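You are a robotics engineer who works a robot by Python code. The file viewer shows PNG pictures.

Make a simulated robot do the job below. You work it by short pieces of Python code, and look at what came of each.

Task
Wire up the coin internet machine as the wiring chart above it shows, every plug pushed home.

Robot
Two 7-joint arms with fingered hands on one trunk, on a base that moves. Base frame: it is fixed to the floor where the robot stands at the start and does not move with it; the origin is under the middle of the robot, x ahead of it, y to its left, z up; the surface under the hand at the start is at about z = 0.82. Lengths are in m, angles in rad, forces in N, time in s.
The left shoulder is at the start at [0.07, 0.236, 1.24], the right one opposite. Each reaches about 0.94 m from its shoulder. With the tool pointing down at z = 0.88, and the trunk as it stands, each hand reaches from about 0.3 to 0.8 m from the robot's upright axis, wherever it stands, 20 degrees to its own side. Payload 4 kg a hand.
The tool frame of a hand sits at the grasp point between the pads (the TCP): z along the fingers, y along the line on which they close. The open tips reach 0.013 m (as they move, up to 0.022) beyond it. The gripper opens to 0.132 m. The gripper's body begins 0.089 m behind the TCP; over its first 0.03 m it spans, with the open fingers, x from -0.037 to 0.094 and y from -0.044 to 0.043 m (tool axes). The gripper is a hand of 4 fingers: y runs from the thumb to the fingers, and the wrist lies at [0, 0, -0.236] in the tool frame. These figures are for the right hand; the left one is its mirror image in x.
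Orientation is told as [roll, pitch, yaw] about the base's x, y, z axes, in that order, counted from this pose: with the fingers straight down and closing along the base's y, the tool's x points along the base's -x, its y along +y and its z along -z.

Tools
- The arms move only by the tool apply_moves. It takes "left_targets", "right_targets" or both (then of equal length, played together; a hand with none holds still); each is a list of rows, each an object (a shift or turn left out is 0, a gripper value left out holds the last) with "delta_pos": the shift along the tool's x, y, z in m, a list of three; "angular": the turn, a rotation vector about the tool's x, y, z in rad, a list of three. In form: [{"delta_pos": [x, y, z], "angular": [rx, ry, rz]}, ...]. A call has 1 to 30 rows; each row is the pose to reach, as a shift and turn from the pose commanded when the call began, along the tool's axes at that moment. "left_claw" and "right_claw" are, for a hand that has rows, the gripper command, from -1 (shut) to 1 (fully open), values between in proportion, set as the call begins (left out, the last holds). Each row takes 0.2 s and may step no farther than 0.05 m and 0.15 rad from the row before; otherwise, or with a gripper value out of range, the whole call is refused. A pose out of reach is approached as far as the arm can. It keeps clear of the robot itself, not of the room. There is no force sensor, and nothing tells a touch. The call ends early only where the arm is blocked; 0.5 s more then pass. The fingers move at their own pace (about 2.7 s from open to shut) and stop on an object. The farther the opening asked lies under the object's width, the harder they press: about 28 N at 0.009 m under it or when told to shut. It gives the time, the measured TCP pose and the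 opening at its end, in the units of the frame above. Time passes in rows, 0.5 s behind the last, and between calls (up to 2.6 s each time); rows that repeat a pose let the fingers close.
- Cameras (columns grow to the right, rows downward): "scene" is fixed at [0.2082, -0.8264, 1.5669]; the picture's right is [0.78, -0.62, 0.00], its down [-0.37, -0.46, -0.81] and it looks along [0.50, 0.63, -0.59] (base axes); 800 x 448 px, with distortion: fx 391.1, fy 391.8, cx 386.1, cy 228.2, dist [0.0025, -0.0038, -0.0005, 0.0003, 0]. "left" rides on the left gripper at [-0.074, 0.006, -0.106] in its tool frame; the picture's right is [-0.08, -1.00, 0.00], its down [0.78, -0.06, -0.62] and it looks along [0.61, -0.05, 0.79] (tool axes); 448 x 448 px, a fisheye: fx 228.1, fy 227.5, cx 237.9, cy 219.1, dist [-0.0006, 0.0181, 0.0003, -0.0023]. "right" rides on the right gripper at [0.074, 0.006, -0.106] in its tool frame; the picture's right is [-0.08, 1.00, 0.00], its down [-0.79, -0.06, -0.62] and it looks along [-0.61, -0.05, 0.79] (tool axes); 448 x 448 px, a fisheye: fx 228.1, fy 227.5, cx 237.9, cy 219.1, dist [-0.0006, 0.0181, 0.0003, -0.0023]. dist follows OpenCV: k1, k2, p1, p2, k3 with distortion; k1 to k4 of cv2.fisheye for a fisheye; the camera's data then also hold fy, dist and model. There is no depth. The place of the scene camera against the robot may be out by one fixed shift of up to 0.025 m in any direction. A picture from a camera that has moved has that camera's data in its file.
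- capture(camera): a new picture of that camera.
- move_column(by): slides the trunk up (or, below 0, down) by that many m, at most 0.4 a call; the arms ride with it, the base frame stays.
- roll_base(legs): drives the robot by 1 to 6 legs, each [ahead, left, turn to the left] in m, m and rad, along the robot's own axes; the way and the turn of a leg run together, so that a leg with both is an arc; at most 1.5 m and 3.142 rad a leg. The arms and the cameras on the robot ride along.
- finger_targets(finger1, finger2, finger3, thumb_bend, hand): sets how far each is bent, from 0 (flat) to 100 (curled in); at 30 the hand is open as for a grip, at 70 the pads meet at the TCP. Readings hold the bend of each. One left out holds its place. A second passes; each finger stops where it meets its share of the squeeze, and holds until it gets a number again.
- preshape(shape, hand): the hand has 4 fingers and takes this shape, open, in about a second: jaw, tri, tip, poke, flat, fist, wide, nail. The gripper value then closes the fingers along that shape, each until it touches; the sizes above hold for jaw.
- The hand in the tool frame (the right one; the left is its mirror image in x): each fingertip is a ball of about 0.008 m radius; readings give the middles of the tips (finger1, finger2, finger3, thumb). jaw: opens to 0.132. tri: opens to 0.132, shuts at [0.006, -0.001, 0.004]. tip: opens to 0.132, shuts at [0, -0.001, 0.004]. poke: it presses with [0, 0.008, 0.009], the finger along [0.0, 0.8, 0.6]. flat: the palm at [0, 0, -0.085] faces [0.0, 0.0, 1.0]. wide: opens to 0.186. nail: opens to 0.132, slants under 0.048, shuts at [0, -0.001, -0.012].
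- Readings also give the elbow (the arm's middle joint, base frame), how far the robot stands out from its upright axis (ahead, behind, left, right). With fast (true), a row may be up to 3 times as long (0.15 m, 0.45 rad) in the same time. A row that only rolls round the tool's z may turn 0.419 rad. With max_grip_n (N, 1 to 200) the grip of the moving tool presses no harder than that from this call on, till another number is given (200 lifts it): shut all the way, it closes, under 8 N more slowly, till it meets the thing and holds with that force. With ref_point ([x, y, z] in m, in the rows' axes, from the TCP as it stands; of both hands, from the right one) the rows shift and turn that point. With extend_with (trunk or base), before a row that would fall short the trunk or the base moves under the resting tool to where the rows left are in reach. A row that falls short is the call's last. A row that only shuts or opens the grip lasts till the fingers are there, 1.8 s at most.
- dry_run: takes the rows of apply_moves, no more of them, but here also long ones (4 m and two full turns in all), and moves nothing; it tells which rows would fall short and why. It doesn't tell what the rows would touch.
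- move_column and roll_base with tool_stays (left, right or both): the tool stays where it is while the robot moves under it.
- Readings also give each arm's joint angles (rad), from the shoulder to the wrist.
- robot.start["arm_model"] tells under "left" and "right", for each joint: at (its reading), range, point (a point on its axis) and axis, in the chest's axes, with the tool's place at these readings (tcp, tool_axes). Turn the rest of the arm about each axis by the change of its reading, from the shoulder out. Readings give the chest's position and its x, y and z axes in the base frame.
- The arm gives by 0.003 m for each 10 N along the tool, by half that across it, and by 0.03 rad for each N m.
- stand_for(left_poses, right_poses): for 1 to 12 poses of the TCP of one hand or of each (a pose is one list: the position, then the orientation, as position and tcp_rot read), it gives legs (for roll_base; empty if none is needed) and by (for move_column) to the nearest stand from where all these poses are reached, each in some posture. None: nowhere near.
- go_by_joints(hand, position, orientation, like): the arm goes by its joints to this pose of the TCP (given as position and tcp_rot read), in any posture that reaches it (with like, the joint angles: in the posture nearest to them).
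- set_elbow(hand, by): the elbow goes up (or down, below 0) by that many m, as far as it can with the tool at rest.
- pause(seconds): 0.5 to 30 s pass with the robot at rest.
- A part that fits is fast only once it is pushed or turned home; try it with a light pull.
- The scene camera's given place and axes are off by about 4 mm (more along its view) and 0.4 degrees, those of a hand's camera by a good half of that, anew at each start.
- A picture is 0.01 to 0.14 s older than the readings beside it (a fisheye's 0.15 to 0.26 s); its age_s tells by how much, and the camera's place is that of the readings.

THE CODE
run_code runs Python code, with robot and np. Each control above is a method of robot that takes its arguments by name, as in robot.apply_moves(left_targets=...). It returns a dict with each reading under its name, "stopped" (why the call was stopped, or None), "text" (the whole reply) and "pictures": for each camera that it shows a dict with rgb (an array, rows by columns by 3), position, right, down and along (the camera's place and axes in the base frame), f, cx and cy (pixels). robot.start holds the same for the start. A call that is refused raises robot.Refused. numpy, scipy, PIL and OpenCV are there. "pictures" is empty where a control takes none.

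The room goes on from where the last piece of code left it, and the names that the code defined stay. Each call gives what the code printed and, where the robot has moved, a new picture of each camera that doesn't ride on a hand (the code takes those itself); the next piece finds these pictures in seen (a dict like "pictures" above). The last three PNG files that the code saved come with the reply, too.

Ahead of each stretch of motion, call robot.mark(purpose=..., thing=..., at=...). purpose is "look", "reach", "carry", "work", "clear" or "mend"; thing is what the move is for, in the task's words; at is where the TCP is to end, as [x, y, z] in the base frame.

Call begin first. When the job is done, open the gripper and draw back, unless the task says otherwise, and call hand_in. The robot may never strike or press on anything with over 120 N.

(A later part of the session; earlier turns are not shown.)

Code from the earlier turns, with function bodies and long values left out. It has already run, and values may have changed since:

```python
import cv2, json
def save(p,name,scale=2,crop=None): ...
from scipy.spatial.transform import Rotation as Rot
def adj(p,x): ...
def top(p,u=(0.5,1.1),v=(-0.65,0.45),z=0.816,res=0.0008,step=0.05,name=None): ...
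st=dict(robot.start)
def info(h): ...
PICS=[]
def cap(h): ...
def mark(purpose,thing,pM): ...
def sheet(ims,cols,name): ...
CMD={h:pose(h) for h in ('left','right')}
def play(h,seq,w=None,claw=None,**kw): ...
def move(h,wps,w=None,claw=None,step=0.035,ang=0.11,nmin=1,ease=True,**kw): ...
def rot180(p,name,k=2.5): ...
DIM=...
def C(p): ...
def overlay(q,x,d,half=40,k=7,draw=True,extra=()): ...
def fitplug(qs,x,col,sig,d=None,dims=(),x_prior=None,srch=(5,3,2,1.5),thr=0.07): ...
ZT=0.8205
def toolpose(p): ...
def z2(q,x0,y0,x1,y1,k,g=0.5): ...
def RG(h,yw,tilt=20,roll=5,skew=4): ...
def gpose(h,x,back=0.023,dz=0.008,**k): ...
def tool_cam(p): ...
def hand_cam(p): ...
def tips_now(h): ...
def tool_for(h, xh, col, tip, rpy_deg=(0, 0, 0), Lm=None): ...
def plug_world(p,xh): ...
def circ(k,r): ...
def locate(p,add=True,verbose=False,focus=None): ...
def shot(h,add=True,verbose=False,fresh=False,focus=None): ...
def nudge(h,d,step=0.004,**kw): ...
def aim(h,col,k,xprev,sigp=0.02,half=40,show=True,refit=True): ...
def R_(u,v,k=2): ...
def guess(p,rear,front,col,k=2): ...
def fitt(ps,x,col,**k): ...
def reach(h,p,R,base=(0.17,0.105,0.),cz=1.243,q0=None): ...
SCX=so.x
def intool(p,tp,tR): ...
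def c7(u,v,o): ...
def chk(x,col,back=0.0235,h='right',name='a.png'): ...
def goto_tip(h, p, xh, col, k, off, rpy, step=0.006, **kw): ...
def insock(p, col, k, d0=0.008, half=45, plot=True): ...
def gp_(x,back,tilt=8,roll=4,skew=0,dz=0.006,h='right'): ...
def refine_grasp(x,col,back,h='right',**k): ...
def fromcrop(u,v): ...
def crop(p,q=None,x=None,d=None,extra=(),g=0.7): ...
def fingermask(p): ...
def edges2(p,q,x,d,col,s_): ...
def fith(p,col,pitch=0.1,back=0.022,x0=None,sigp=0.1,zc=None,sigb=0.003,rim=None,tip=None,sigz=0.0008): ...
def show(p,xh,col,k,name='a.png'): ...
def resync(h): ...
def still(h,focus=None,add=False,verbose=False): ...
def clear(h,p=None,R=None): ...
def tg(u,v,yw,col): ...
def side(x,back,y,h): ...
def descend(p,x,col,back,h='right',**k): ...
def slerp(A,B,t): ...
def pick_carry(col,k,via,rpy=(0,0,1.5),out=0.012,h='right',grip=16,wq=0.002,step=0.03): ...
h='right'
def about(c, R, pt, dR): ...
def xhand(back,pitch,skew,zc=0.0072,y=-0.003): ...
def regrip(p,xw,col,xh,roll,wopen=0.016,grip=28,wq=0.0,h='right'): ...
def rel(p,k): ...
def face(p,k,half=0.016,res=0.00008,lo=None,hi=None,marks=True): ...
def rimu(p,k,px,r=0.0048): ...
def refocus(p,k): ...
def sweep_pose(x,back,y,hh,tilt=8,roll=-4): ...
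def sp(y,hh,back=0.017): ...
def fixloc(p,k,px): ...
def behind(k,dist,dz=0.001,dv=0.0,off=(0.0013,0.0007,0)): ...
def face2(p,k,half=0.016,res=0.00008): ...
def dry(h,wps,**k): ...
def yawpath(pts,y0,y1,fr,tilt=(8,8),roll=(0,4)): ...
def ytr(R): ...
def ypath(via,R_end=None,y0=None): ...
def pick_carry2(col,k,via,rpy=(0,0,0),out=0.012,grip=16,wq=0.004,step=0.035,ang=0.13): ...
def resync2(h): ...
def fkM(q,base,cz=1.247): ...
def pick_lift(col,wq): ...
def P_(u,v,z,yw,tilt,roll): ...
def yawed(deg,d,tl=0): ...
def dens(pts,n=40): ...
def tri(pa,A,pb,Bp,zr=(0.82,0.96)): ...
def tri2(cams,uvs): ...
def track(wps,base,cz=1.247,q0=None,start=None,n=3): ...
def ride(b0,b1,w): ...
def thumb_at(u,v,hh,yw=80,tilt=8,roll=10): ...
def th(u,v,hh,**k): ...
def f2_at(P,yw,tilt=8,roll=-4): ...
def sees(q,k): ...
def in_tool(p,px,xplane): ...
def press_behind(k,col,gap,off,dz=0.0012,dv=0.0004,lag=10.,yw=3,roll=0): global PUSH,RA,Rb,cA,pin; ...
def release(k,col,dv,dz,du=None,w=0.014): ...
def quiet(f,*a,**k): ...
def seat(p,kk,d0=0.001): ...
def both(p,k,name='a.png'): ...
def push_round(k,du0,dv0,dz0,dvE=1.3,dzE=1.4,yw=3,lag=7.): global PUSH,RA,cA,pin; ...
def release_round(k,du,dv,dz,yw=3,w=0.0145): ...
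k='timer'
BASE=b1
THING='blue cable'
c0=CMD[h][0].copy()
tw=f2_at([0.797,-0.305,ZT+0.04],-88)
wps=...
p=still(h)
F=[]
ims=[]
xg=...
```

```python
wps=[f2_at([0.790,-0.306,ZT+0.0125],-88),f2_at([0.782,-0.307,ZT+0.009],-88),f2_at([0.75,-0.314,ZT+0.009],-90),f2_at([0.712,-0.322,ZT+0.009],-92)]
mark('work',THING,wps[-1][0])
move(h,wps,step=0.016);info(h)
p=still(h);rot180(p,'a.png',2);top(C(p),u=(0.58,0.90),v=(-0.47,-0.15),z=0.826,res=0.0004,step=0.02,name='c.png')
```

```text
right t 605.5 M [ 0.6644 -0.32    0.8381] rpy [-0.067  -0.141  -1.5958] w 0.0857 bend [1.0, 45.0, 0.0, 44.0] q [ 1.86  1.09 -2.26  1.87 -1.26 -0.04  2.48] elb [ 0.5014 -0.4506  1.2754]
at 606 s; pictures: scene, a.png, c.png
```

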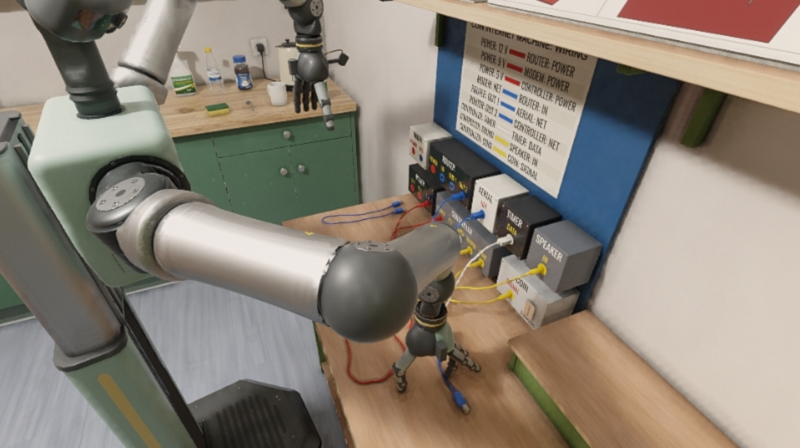

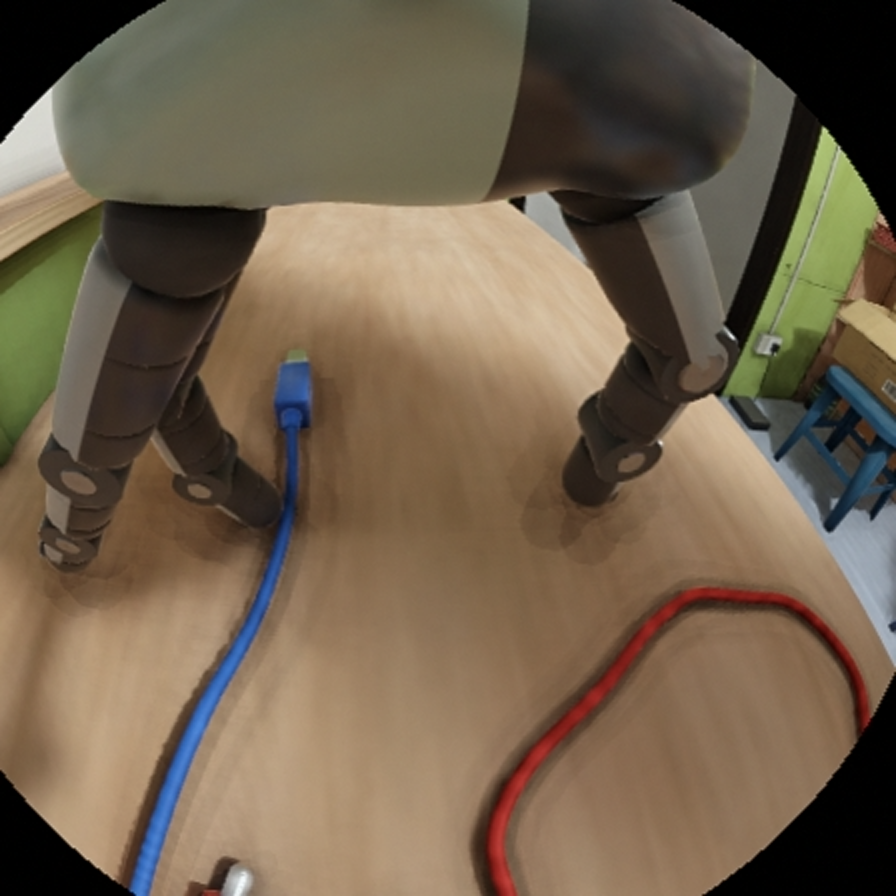

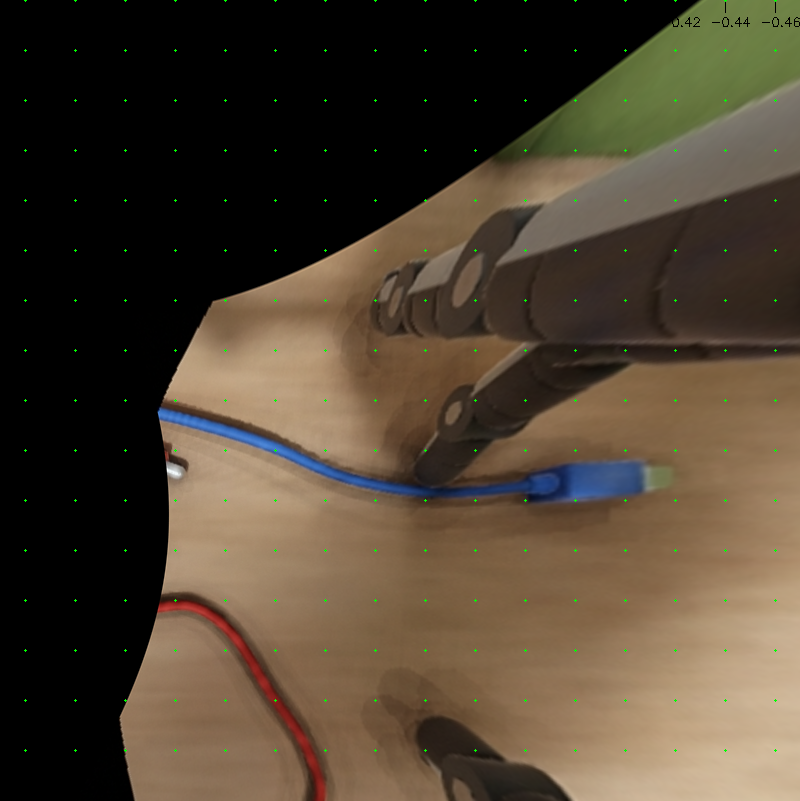

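```python
xg=guess(p,(293,415),(295,366),'b');xg[3]=np.pi/2;xg[2]=ZT+0.0072
xs=fitplug([C(p)],xg,'b',[.004,.004,.0003,0.02,.01,.2])[0];print(xs[:3],np.degrees(xs[3:]))
tp,tR=toolpose(p);o3=tp-CMD[h][0];print(o3*1000)
yw=np.degrees(xs[5])
def fs(y,hh,back=0.017): return f2_at(side(xs,back,y,hh)-o3*[1,1,0.5],yw)
mark('mend',THING,fs(0,0.03)[0])
move(h,[fs(0.018,0.014,0.05),fs(0.019,0.0115),fs(0.0155,0.0115)],step=0.015)
move(h,[fs(0.012,0.0125),fs(0.007,0.0155),fs(0.001,0.018),fs(-0.003,0.021),fs(0.0,0.034)],step=0.006,ease=False)
p=still(h);rot180(p,'a.png',2)
xg=xs.copy();xg[:3]=side(xs,0,-0.013,0.0062);ims=[]
for r0 in (0,90):
    x0=xg.copy();x0[3]=np.radians(r0);x0[2]=ZT+(0.006 if r0==0 else 0.0071)
    x=fitplug([C(p)],x0,'b',[.006,.006,.0004,0.15,.02,.2],srch=(8,5,3,2,1.5))[0];print(r0,x[:3],np.degrees(x[3:]));ims.append(overlay(C(p),x,DIM['b'],half=35,k=8))
sheet(ims,2,'b.png')
```

```text
fit [ 0.7074 -0.3936  0.8275  1.5787  0.0055 -1.5169] sd [0.0002 0.0005 0.0003 0.0118 0.0092 0.0085] n [95] {}
[ 0.7074 -0.3936  0.8275] [ 90.4523   0.3174 -86.9123]
[ 1.3434 -0.593   1.022 ]
fit [ 0.6944 -0.3943  0.8265  0.      0.0055 -1.5169] sd [0.006  0.006  0.0004 0.15   0.02   0.2   ] n [0] {}
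0 [ 0.6944 -0.3943  0.8265] [  0.       0.3174 -86.9123]
fit [ 0.6944 -0.3943  0.8276  1.5708  0.0055 -1.5169] sd [0.006  0.006  0.0004 0.15   0.02   0.2   ] n [0] {}
90 [ 0.6944 -0.3943  0.8276] [ 90.       0.3174 -86.9123]
at 610 s; pictures: scene, a.png, b.png
```

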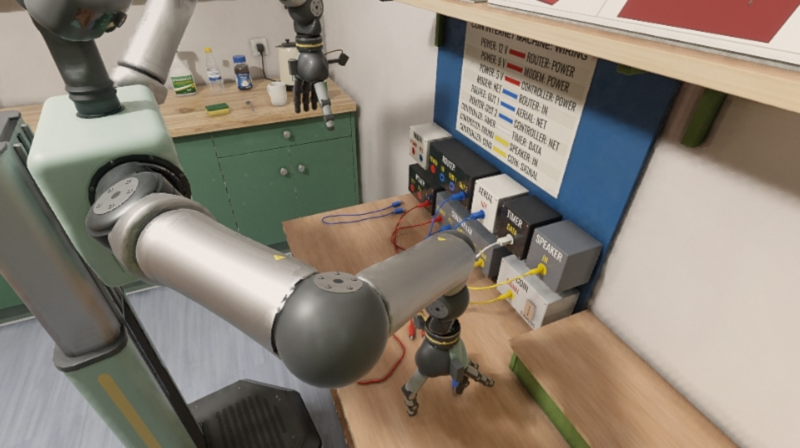

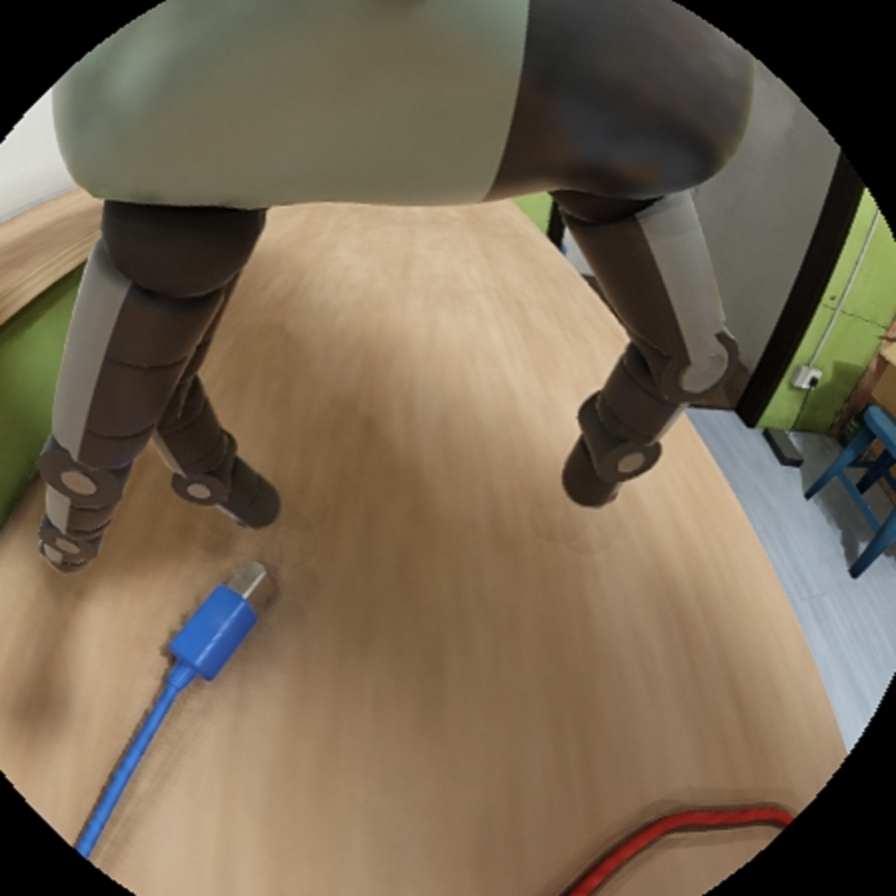

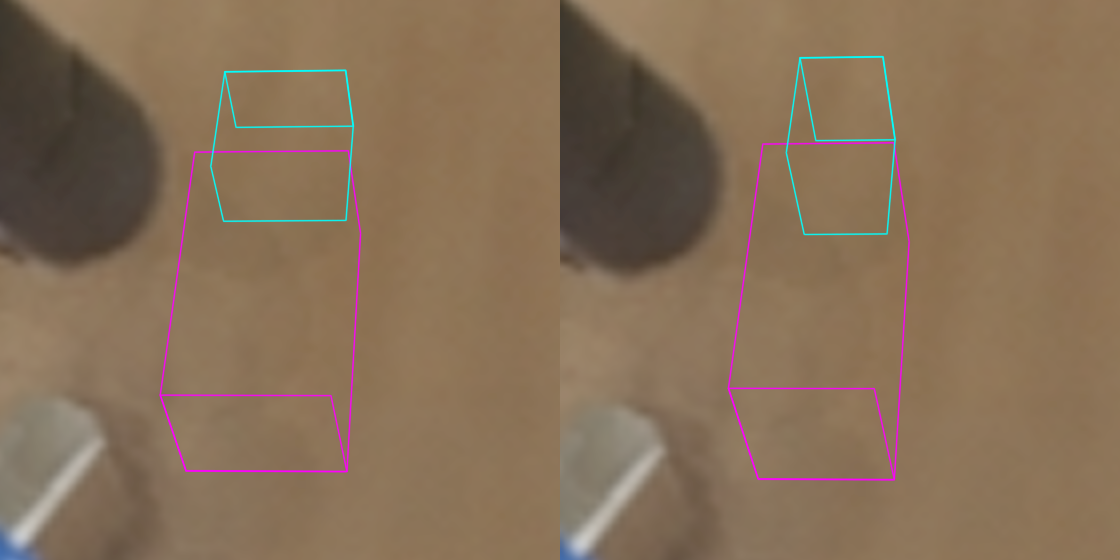

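```python
xg=guess(p,(190,667),(238,600),'b');ims=[overlay(C(p),xg,DIM['b'],half=38,k=6,draw=False)]
for r0 in (0,45,90,135):
    x0=xg.copy();x0[3]=np.radians(r0);x0[2]=ZT+(0.006 if r0==0 else 0.0071 if r0==90 else 0.009)
    x=fitplug([C(p)],x0,'b',[.005,.005,.0006,0.25,.03,.2],srch=(6,4,3,2,1.5))[0];print(r0,x[:3],np.degrees(x[3:]));ims.append(overlay(C(p),x,DIM['b'],half=38,k=6))
sheet(ims,3,'b.png');pl=cap('left');top(pl,u=(0.55,0.95),v=(-0.5,0.2),z=0.824,res=0.0007,step=0.05,name='t.png')
```

```text
fit [ 0.713  -0.3542  0.8266  0.2212 -0.001  -2.0369] sd [0.0003 0.0002 0.0005 0.0162 0.0168 0.0116] n [135] {}
0 [ 0.713  -0.3542  0.8266] [  12.6749   -0.0553 -116.7077]
fit [ 0.7123 -0.3533  0.8295  0.7808 -0.0387 -2.0554] sd [0.0003 0.0002 0.0005 0.0146 0.0152 0.0106] n [135] {}
45 [ 0.7123 -0.3533  0.8295] [  44.7384   -2.2173 -117.7653]
fit [ 0.7127 -0.3537  0.8276  1.635  -0.0233 -2.048 ] sd [0.0002 0.0002 0.0005 0.0154 0.0144 0.0108] n [135] {}
90 [ 0.7127 -0.3537  0.8276] [  93.6782   -1.3331 -117.3446]
fit [ 0.7122 -0.3533  0.8296  2.5266 -0.0616 -2.0715] sd [0.0003 0.0002 0.0005 0.0149 0.0137 0.0095] n [135] {}
135 [ 0.7122 -0.3533  0.8296] [ 144.7609   -3.5303 -118.6887]
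at 610 s; pictures: b.png, t.png
```

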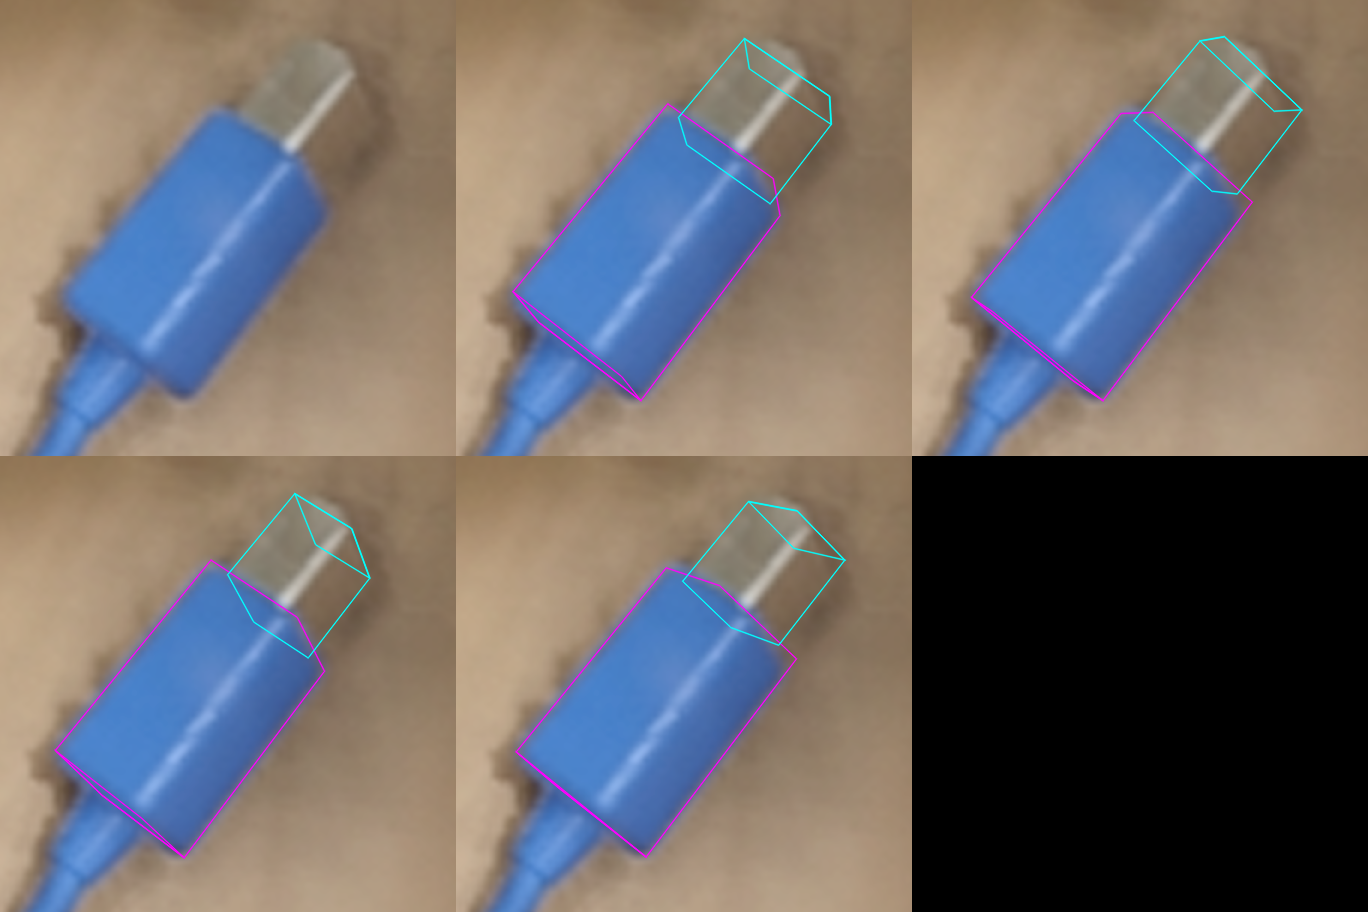

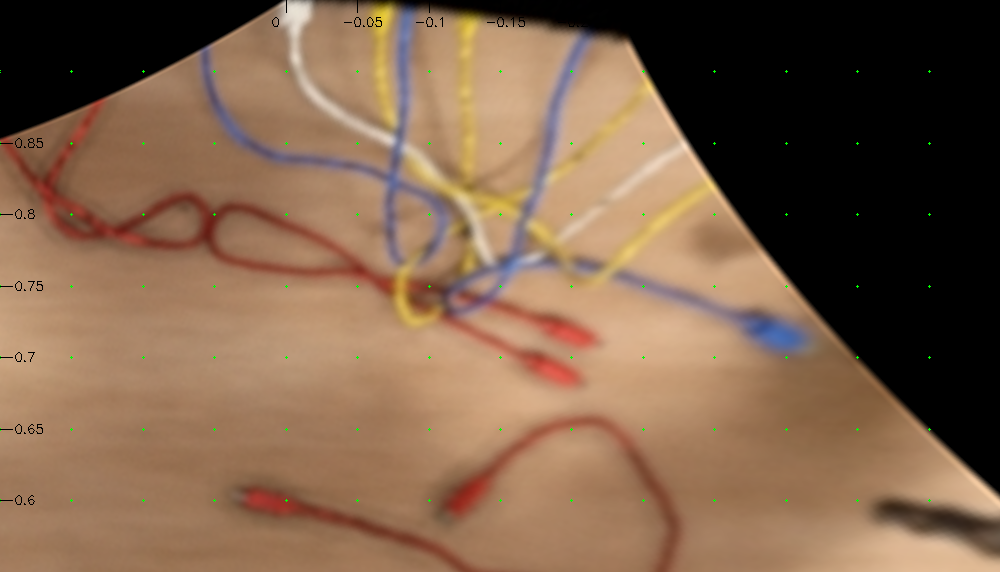

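```python
import inspect, types
fn=[k for k,v in globals().items() if isinstance(v,types.FunctionType)]
print(fn)
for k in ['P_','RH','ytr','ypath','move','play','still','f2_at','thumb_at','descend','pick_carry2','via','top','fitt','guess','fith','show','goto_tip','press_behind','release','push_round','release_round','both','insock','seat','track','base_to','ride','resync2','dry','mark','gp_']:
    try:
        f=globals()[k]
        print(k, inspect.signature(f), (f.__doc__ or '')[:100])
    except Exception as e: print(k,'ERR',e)
```

```text
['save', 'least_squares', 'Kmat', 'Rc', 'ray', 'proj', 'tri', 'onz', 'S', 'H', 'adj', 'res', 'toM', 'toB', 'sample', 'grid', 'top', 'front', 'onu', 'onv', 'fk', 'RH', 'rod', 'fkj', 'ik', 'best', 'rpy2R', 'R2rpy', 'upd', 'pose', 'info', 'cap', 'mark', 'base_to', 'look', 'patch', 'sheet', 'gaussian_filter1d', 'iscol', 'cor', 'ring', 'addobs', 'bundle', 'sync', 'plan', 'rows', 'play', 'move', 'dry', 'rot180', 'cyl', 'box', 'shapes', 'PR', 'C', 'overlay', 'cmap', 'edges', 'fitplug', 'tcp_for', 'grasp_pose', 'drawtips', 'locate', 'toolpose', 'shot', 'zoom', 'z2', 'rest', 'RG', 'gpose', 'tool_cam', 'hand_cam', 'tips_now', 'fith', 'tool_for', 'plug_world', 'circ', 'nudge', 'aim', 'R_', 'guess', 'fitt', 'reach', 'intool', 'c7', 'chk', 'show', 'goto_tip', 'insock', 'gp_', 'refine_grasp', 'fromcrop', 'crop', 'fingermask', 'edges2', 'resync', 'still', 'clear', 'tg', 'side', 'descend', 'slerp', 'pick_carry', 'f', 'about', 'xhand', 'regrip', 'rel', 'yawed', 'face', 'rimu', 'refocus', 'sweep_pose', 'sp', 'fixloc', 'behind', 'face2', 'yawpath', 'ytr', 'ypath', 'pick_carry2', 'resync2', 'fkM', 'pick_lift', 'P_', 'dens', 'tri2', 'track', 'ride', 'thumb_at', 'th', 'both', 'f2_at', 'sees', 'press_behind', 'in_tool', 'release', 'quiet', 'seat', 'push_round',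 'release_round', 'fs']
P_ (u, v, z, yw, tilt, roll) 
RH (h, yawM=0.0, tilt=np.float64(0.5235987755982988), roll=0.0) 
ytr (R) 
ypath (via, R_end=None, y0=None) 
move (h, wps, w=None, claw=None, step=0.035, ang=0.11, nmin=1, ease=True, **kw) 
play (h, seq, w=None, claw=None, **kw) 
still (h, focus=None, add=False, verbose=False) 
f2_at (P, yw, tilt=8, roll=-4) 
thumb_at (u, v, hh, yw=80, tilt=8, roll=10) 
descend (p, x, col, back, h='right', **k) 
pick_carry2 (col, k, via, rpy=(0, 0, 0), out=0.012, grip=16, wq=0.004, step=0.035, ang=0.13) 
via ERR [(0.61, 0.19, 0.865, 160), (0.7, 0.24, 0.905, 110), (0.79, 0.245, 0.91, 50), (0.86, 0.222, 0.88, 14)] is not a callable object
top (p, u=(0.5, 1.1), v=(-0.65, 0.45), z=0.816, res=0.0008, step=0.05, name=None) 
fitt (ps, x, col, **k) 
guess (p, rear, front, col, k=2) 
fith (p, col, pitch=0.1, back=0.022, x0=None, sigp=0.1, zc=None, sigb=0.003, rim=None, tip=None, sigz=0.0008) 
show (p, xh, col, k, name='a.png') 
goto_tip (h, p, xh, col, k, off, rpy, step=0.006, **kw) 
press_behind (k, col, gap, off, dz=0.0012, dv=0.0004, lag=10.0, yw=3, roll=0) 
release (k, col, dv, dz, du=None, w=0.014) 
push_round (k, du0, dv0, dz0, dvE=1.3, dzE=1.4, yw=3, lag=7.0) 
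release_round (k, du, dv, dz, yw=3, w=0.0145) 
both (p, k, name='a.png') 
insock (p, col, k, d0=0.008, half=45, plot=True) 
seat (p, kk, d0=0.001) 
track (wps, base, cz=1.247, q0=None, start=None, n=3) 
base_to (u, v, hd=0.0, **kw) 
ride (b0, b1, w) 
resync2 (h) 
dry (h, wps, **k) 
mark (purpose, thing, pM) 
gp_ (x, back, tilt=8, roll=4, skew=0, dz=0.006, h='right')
at 610 s; pictures: none, as the robot has not moved
```

```python
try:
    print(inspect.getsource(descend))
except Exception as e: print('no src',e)
import dis
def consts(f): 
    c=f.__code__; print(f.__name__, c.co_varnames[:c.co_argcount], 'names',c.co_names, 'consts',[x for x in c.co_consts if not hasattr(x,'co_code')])
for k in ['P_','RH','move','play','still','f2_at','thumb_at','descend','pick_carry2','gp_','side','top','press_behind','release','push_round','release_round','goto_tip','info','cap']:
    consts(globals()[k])
info()
```

```text
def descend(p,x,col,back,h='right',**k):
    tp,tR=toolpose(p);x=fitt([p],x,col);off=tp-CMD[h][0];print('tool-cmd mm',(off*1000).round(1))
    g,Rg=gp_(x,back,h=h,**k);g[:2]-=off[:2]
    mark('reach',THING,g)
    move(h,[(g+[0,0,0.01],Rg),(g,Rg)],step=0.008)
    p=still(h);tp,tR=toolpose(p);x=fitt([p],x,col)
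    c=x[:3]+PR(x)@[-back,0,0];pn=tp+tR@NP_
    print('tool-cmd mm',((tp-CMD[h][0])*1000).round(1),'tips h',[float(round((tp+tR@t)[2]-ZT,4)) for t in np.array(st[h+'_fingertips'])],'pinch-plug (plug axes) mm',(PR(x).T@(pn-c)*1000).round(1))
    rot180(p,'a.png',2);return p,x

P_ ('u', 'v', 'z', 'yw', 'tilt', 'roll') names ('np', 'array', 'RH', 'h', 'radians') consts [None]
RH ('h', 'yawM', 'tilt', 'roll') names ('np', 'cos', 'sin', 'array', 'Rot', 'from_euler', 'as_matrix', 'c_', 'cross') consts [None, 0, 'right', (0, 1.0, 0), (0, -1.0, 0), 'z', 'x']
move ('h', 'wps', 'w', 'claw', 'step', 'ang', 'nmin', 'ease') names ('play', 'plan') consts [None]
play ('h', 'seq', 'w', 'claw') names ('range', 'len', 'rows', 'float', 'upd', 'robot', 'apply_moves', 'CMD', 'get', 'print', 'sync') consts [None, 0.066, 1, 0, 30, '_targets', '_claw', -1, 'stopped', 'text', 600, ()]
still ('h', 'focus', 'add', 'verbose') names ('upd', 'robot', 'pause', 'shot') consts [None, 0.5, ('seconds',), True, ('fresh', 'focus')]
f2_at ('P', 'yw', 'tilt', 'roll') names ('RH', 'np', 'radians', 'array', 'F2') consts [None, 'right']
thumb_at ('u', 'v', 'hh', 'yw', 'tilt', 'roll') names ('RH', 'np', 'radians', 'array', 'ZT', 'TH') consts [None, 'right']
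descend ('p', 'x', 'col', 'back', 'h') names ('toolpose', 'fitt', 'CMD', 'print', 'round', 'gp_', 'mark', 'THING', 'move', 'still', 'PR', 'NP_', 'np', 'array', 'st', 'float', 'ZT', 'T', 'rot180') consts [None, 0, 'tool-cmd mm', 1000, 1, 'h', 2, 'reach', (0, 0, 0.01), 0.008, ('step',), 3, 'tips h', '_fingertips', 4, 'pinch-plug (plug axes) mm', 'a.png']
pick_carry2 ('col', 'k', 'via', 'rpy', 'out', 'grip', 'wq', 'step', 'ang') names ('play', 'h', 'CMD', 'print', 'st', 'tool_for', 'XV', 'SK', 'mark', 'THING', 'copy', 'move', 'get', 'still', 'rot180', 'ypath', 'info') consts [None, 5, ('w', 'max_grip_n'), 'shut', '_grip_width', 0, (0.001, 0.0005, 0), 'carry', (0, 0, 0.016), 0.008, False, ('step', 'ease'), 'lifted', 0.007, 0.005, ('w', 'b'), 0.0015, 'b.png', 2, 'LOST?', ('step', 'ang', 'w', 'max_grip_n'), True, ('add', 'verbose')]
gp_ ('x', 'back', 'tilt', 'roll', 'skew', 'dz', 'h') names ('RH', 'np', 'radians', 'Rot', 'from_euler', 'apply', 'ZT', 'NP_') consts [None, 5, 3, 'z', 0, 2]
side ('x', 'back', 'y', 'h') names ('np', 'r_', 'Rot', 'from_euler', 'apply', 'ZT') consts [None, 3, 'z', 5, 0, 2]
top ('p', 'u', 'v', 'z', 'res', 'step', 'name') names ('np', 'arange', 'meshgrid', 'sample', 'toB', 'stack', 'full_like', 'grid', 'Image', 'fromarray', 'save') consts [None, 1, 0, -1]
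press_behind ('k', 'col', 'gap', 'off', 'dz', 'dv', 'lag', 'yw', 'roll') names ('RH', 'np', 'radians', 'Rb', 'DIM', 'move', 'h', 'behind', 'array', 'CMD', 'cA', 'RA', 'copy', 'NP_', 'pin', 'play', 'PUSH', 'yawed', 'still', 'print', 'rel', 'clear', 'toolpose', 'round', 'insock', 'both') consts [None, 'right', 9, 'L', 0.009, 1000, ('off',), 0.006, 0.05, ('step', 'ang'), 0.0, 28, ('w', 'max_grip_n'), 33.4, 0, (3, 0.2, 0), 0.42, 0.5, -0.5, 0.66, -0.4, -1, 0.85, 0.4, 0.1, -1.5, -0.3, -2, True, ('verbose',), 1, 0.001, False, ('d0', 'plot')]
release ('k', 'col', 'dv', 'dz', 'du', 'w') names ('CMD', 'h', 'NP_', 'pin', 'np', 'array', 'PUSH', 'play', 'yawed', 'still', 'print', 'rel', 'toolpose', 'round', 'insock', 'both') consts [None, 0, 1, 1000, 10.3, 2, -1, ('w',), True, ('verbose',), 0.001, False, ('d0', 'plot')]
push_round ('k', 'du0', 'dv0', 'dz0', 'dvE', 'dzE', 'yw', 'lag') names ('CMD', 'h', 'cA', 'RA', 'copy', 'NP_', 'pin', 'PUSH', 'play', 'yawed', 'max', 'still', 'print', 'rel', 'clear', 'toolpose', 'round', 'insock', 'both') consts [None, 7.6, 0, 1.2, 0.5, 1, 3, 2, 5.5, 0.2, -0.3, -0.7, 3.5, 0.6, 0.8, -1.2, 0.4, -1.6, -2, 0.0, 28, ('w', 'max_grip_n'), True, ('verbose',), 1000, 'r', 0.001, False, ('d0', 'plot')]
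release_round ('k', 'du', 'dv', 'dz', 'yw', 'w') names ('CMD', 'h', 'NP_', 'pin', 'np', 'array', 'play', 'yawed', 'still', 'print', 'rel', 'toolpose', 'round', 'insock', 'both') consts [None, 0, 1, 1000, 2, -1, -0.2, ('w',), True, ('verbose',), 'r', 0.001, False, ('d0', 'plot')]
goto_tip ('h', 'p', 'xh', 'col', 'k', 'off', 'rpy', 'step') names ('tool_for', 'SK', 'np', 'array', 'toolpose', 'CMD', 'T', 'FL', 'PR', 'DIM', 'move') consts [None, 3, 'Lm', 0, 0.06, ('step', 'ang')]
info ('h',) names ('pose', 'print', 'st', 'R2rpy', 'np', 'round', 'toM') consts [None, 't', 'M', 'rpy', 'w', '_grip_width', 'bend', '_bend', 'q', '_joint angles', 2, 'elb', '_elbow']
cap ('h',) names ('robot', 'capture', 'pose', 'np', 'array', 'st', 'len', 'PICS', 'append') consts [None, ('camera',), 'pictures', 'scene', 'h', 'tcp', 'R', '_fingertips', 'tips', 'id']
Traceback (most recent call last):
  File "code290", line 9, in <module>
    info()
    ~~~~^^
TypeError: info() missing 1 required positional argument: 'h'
at 610 s; pictures: none, as the robot has not moved
```

```python
info('right')
ps=adj(cap('scene'),SCX); pl=cap('left'); pr=cap('right')
top(ps,u=(0.5,1.0),v=(-0.55,0.42),z=ZT+0.003,name='a.png')
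top(pl,u=(0.5,1.0),v=(-0.55,0.42),z=ZT+0.003,name='b.png')
rot180(pr,'c.png',2)
```

```text
right t 609.8 M [ 0.6558 -0.3763  0.8623] rpy [-0.066  -0.14   -1.5078] w 0.0852 bend [1.0, 44.0, 0.0, 44.0] q [ 1.96  1.25 -2.29  1.86 -1.34 -0.05  2.24] elb [ 0.454  -0.4823  1.275 ]
at 610 s; pictures: a.png, b.png, c.png
```

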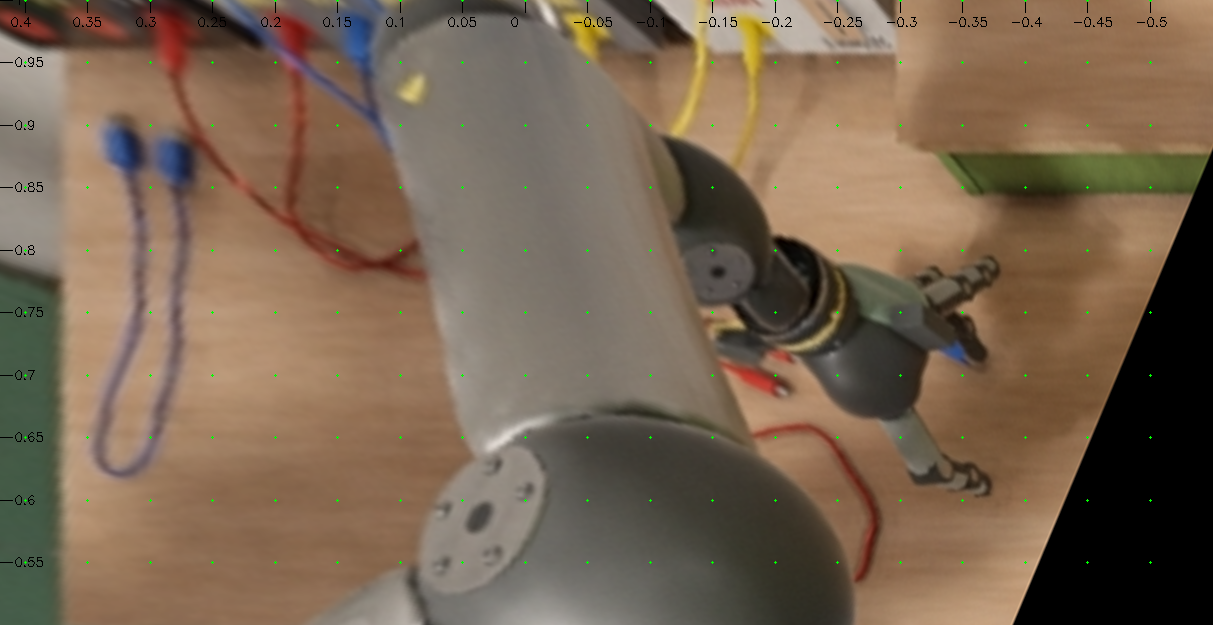

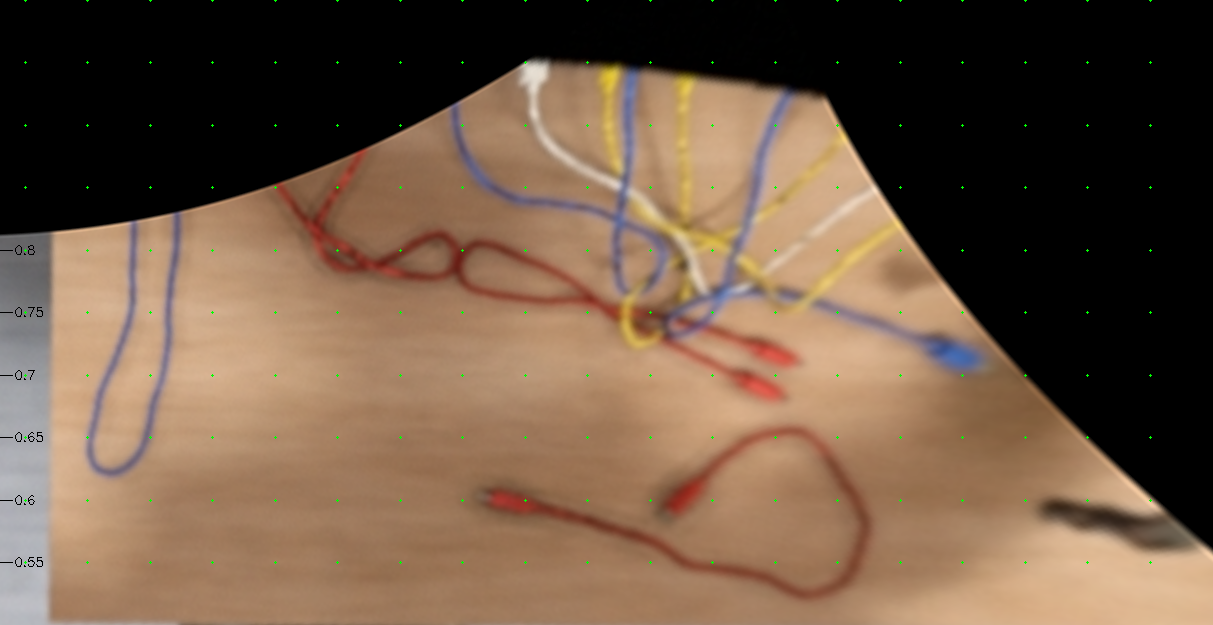

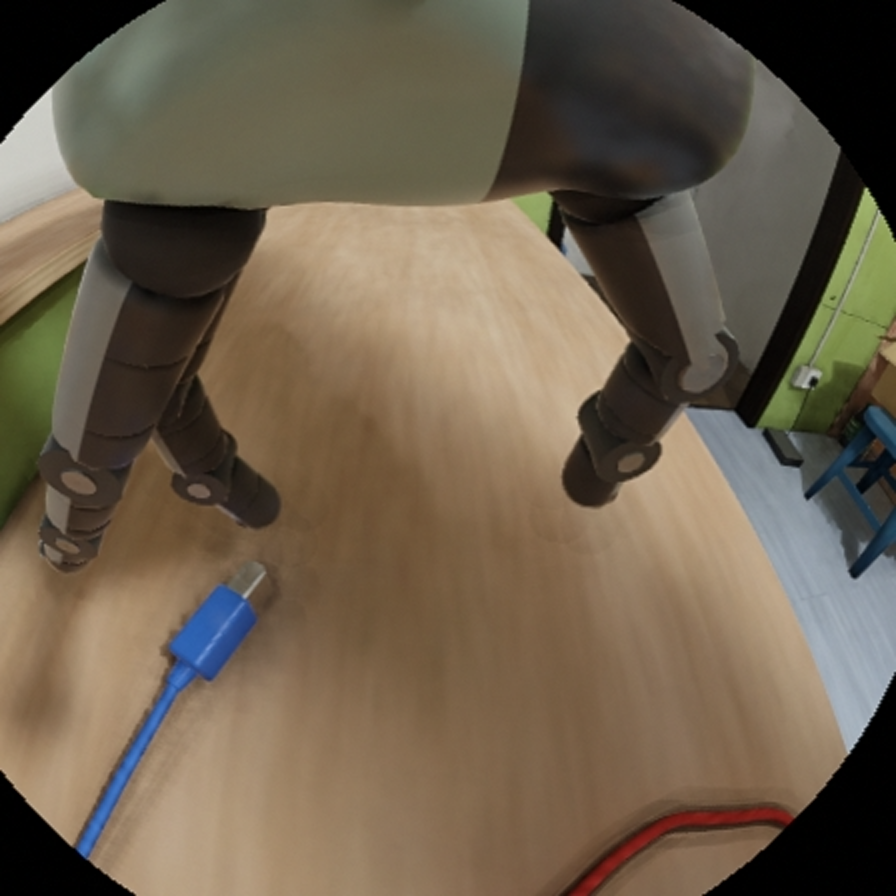

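```python
def fits(p,x,roll=np.pi/2):
    return fitplug([C(p)],x,'b',[.004,.004,.0003,0.01,.005,.2],x_prior=np.r_[x[:2],ZT+(0.0071 if abs(roll)>0.5 else 0.006)+0.0003,roll,0,x[5]])[0]
p=shot(h,add=False)
x0=np.array([0.7127,-0.3537,ZT+0.0074,np.pi/2,0,np.radians(-117)])
xs=fits(p,x0);xf=fits(p,np.r_[x0[:2],ZT+0.0063,0,0,x0[5]],0.)
print(xs[:3],np.degrees(xs[3:]),xf[:3],np.degrees(xf[3:]))
sheet([overlay(C(p),xs,DIM['b'],draw=False),overlay(C(p),xs,DIM['b']),overlay(C(p),xf,DIM['b'])],3,'a.png')
print(st['right_fingertips'],BASE)
for yw in (-100,-108,-115):
    W=[f2_at(side(xs,0.013,0.002,0.03),yw),f2_at(side(xs,0.013,0.024,0.02),yw)]
    print(yw,track(W,BASE,start=CMD[h]),[ (W[1][0]+W[1][1]@t).round(3) for t in np.array(st['right_fingertips'])])
```

```text
fit [ 0.7134 -0.3542  0.8276  1.5883 -0.0015 -2.0367] sd [0.0002 0.0002 0.0003 0.0086 0.0048 0.0084] n [134] {}
fit [ 0.7143 -0.3551  0.8264  0.0121 -0.0014 -2.0355] sd [0.0002 0.0002 0.0003 0.0098 0.0048 0.0103] n [137] {}
[ 0.7134 -0.3542  0.8276] [  91.0011   -0.0845 -116.6919] [ 0.7143 -0.3551  0.8264] [   0.6944   -0.0781 -116.6236]
[[0.0225, 0.1018, -0.0116], [0.0002, 0.0495, 0.0048], [-0.0232, 0.103, -0.0117], [-0.0001, -0.0527, 0.004]] (0.173, 0.04, 0.15)
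-100 (0, np.float64(0.03), np.float64(1.28), array([ 1.64,  1.11, -1.96,  1.65, -1.4 , -0.03,  2.43])) [array([ 0.797, -0.338,  0.85 ]), array([ 0.741, -0.353,  0.841]), array([ 0.791, -0.383,  0.857]), array([ 0.64 , -0.336,  0.849])]
-108 (0, np.float64(0.03), np.float64(1.28), array([ 1.64,  1.09, -1.96,  1.63, -1.4 , -0.  ,  2.57])) [array([ 0.799, -0.346,  0.85 ]), array([ 0.741, -0.353,  0.841]), array([ 0.786, -0.39 ,  0.857]), array([ 0.644, -0.322,  0.849])]
-115 (0, np.float64(0.03), np.float64(1.28), array([ 1.63,  1.07, -1.95,  1.61, -1.4 ,  0.02,  2.68])) [array([ 0.799, -0.353,  0.85 ]), array([ 0.741, -0.353,  0.841]), array([ 0.781, -0.395,  0.857]), array([ 0.648, -0.31 ,  0.849])]
at 610 s; pictures: a.png
```

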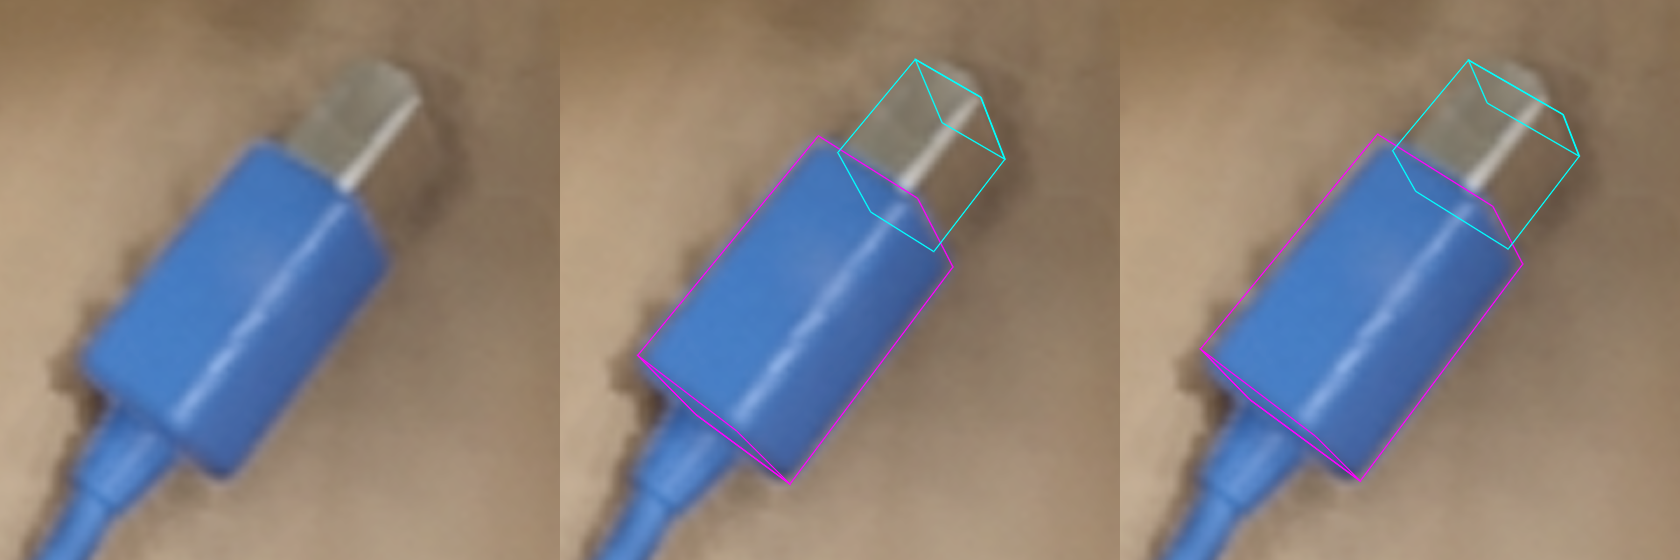

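```python
F2=np.array(st['right_fingertips'][1])
W=[f2_at(side(xs,0.013,0.002,0.036),-102),f2_at(side(xs,0.013,0.002,0.027),-108)]
mark('mend',THING,W[-1][0]);move(h,W,step=0.012)
p=still(h);xs=fits(p,xs);tp,tR=toolpose(p);f=tp+tR@np.array(st['right_fingertips'][1])
print('tool-cmd',((tp-CMD[h][0])*1000).round(1),'ball in plug axes',(Rot.from_euler('z',-xs[5]).apply(f-np.r_[xs[:2],ZT])*1000).round(1))
rot180(p,'a.png',2)
```

```text
fit [ 0.7138 -0.3529  0.8278  1.5709  0.0001 -2.0283] sd [0.0001 0.0002 0.0003 0.0082 0.0049 0.0079] n [94] {}
tool-cmd [ 1.5  0.3 -0.3] ball in plug axes [-12.9   3.5  26.5]
at 612 s; pictures: scene, a.png
```

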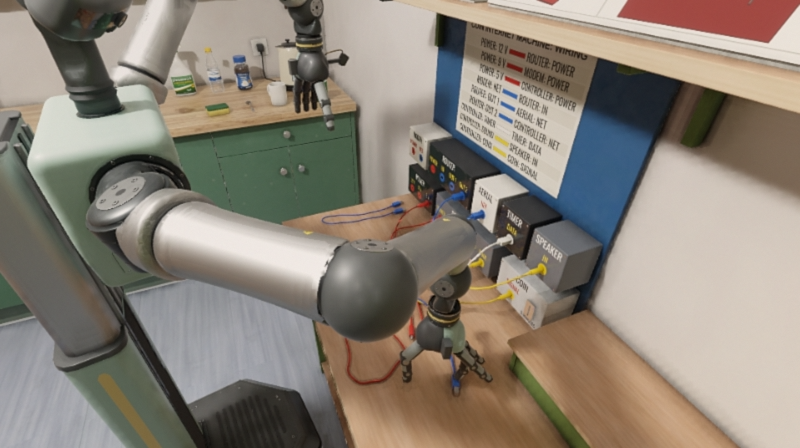

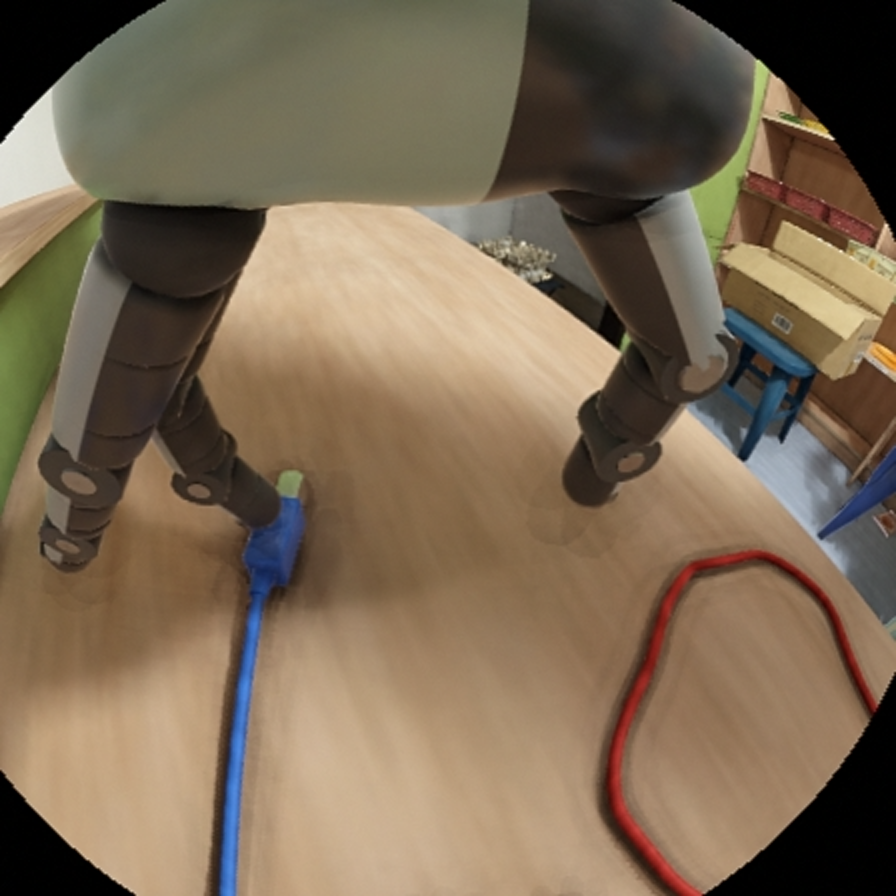

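```python
c0,Rr=CMD[h];ey=Rot.from_euler('z',xs[5]).apply([0,1,0]);ez=np.array([0,0,1.])
def d_(y,z): return (c0+ey*y/1000+ez*z/1000,Rr)
seq=[d_(-2.3,-2.5),d_(-2.5,-5),d_(-2.3,-6.3),d_(0,-6.3),d_(4,-6.1),d_(8,-6.3),d_(12,-7),d_(15,-8)]
mark('mend',THING,seq[-1][0]);play(h,seq)
p=still(h);tp,tR=toolpose(p);f=tp+tR@np.array(st['right_fingertips'][1])
print('tool-cmd',((tp-CMD[h][0])*1000).round(1),'ball in old plug axes',(Rot.from_euler('z',-xs[5]).apply(f-np.r_[xs[:2],ZT])*1000).round(1),st['right_fingertips'][1])
rot180(p,'a.png',2);save(overlay(C(p),xs,DIM['b'],draw=False),'b.png',1.5)
```

```text
tool-cmd [ 1.2 -1.  -0.3] ball in old plug axes [-11.7  20.7  16.8] [0.0003, 0.0515, 0.0064]
at 614 s; pictures: scene, a.png, b.png
```

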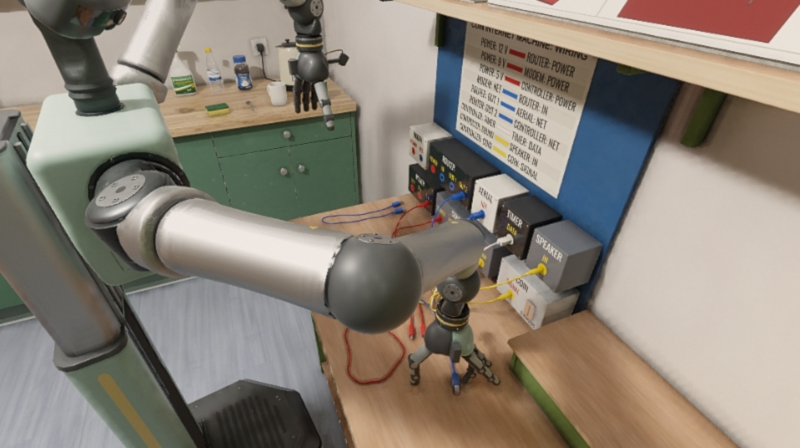

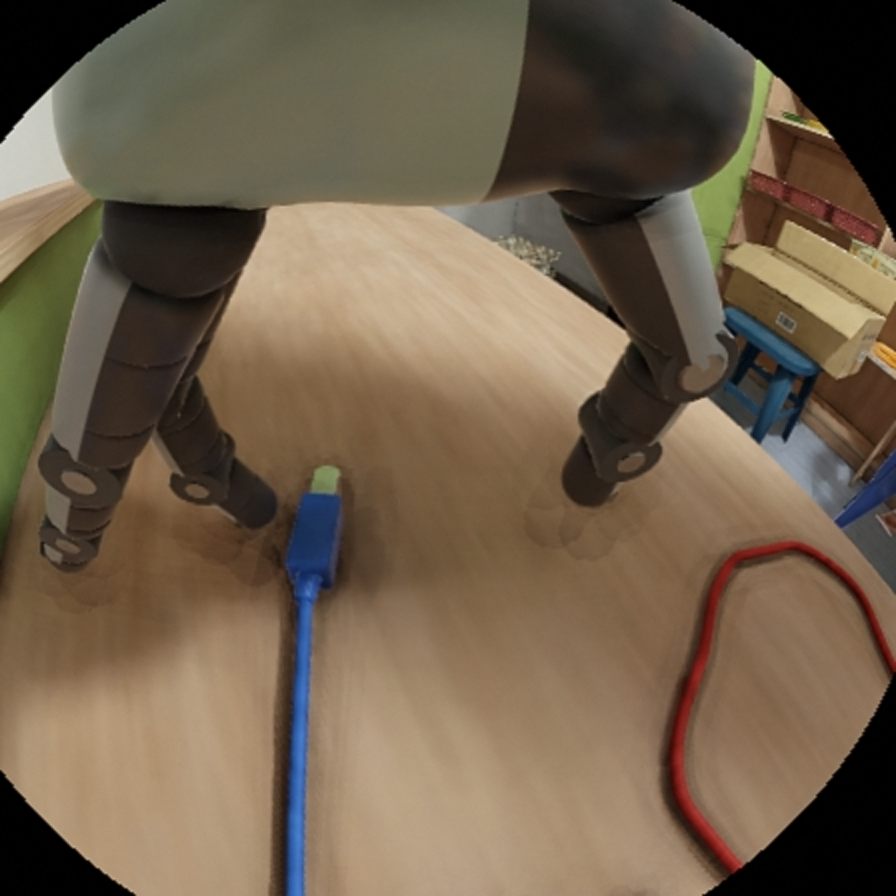

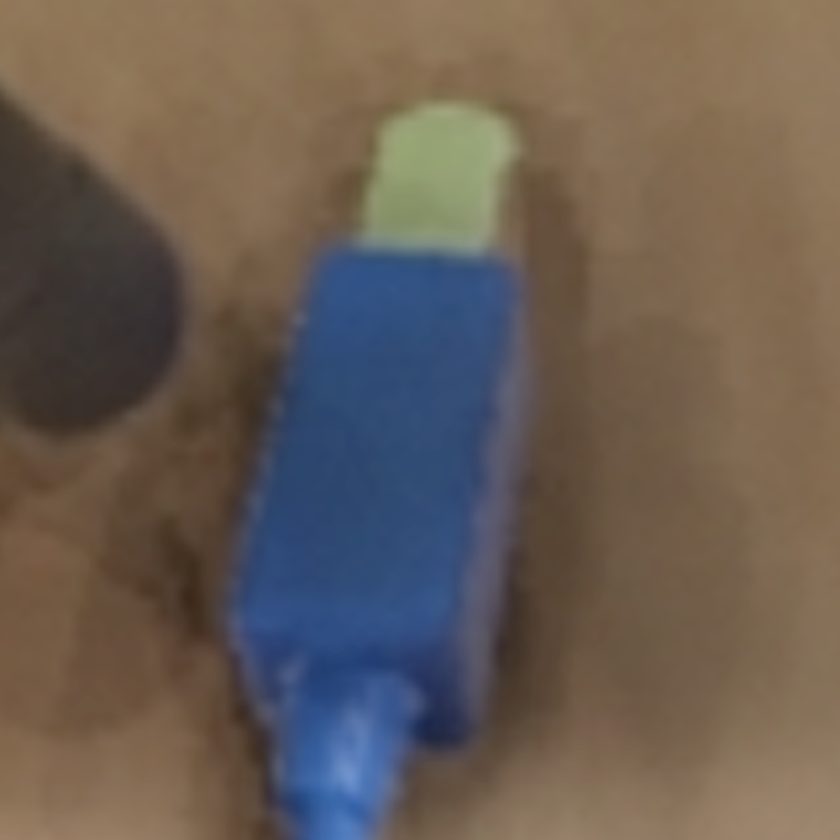

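```python
xa=fits(p,xs);xb=fits(p,np.r_[xs[:2],ZT+0.0063,0,0,xs[5]],0.)
print(xs,xa,xb)
sheet([overlay(C(p),xa,DIM['b'],draw=False),overlay(C(p),xa,DIM['b']),overlay(C(p),xb,DIM['b'])],3,'a.png');info(h)
```

```text
fit [ 0.7151 -0.3509  0.8276  1.5742  0.     -1.9783] sd [0.0001 0.0002 0.0003 0.007  0.005  0.006 ] n [126] {}
fit [ 0.716  -0.353   0.8266  0.02   -0.0017 -1.8958] sd [0.0001 0.0003 0.0003 0.0085 0.005  0.0075] n [104] {}
[ 0.7138 -0.3529  0.8278  1.5709  0.0001 -2.0283] [ 0.7151 -0.3509  0.8276  1.5742  0.     -1.9783] [ 0.716  -0.353   0.8266  0.02   -0.0017 -1.8958]
right t 614.3 M [ 0.6882 -0.3357  0.8477] rpy [-0.075  -0.139  -1.8698] w 0.0876 bend [1.0, 44.0, 0.0, 44.0] q [ 1.83  1.07 -2.23  1.71 -1.29  0.06  2.63] elb [ 0.5078 -0.4461  1.277 ]
at 614 s; pictures: a.png
```

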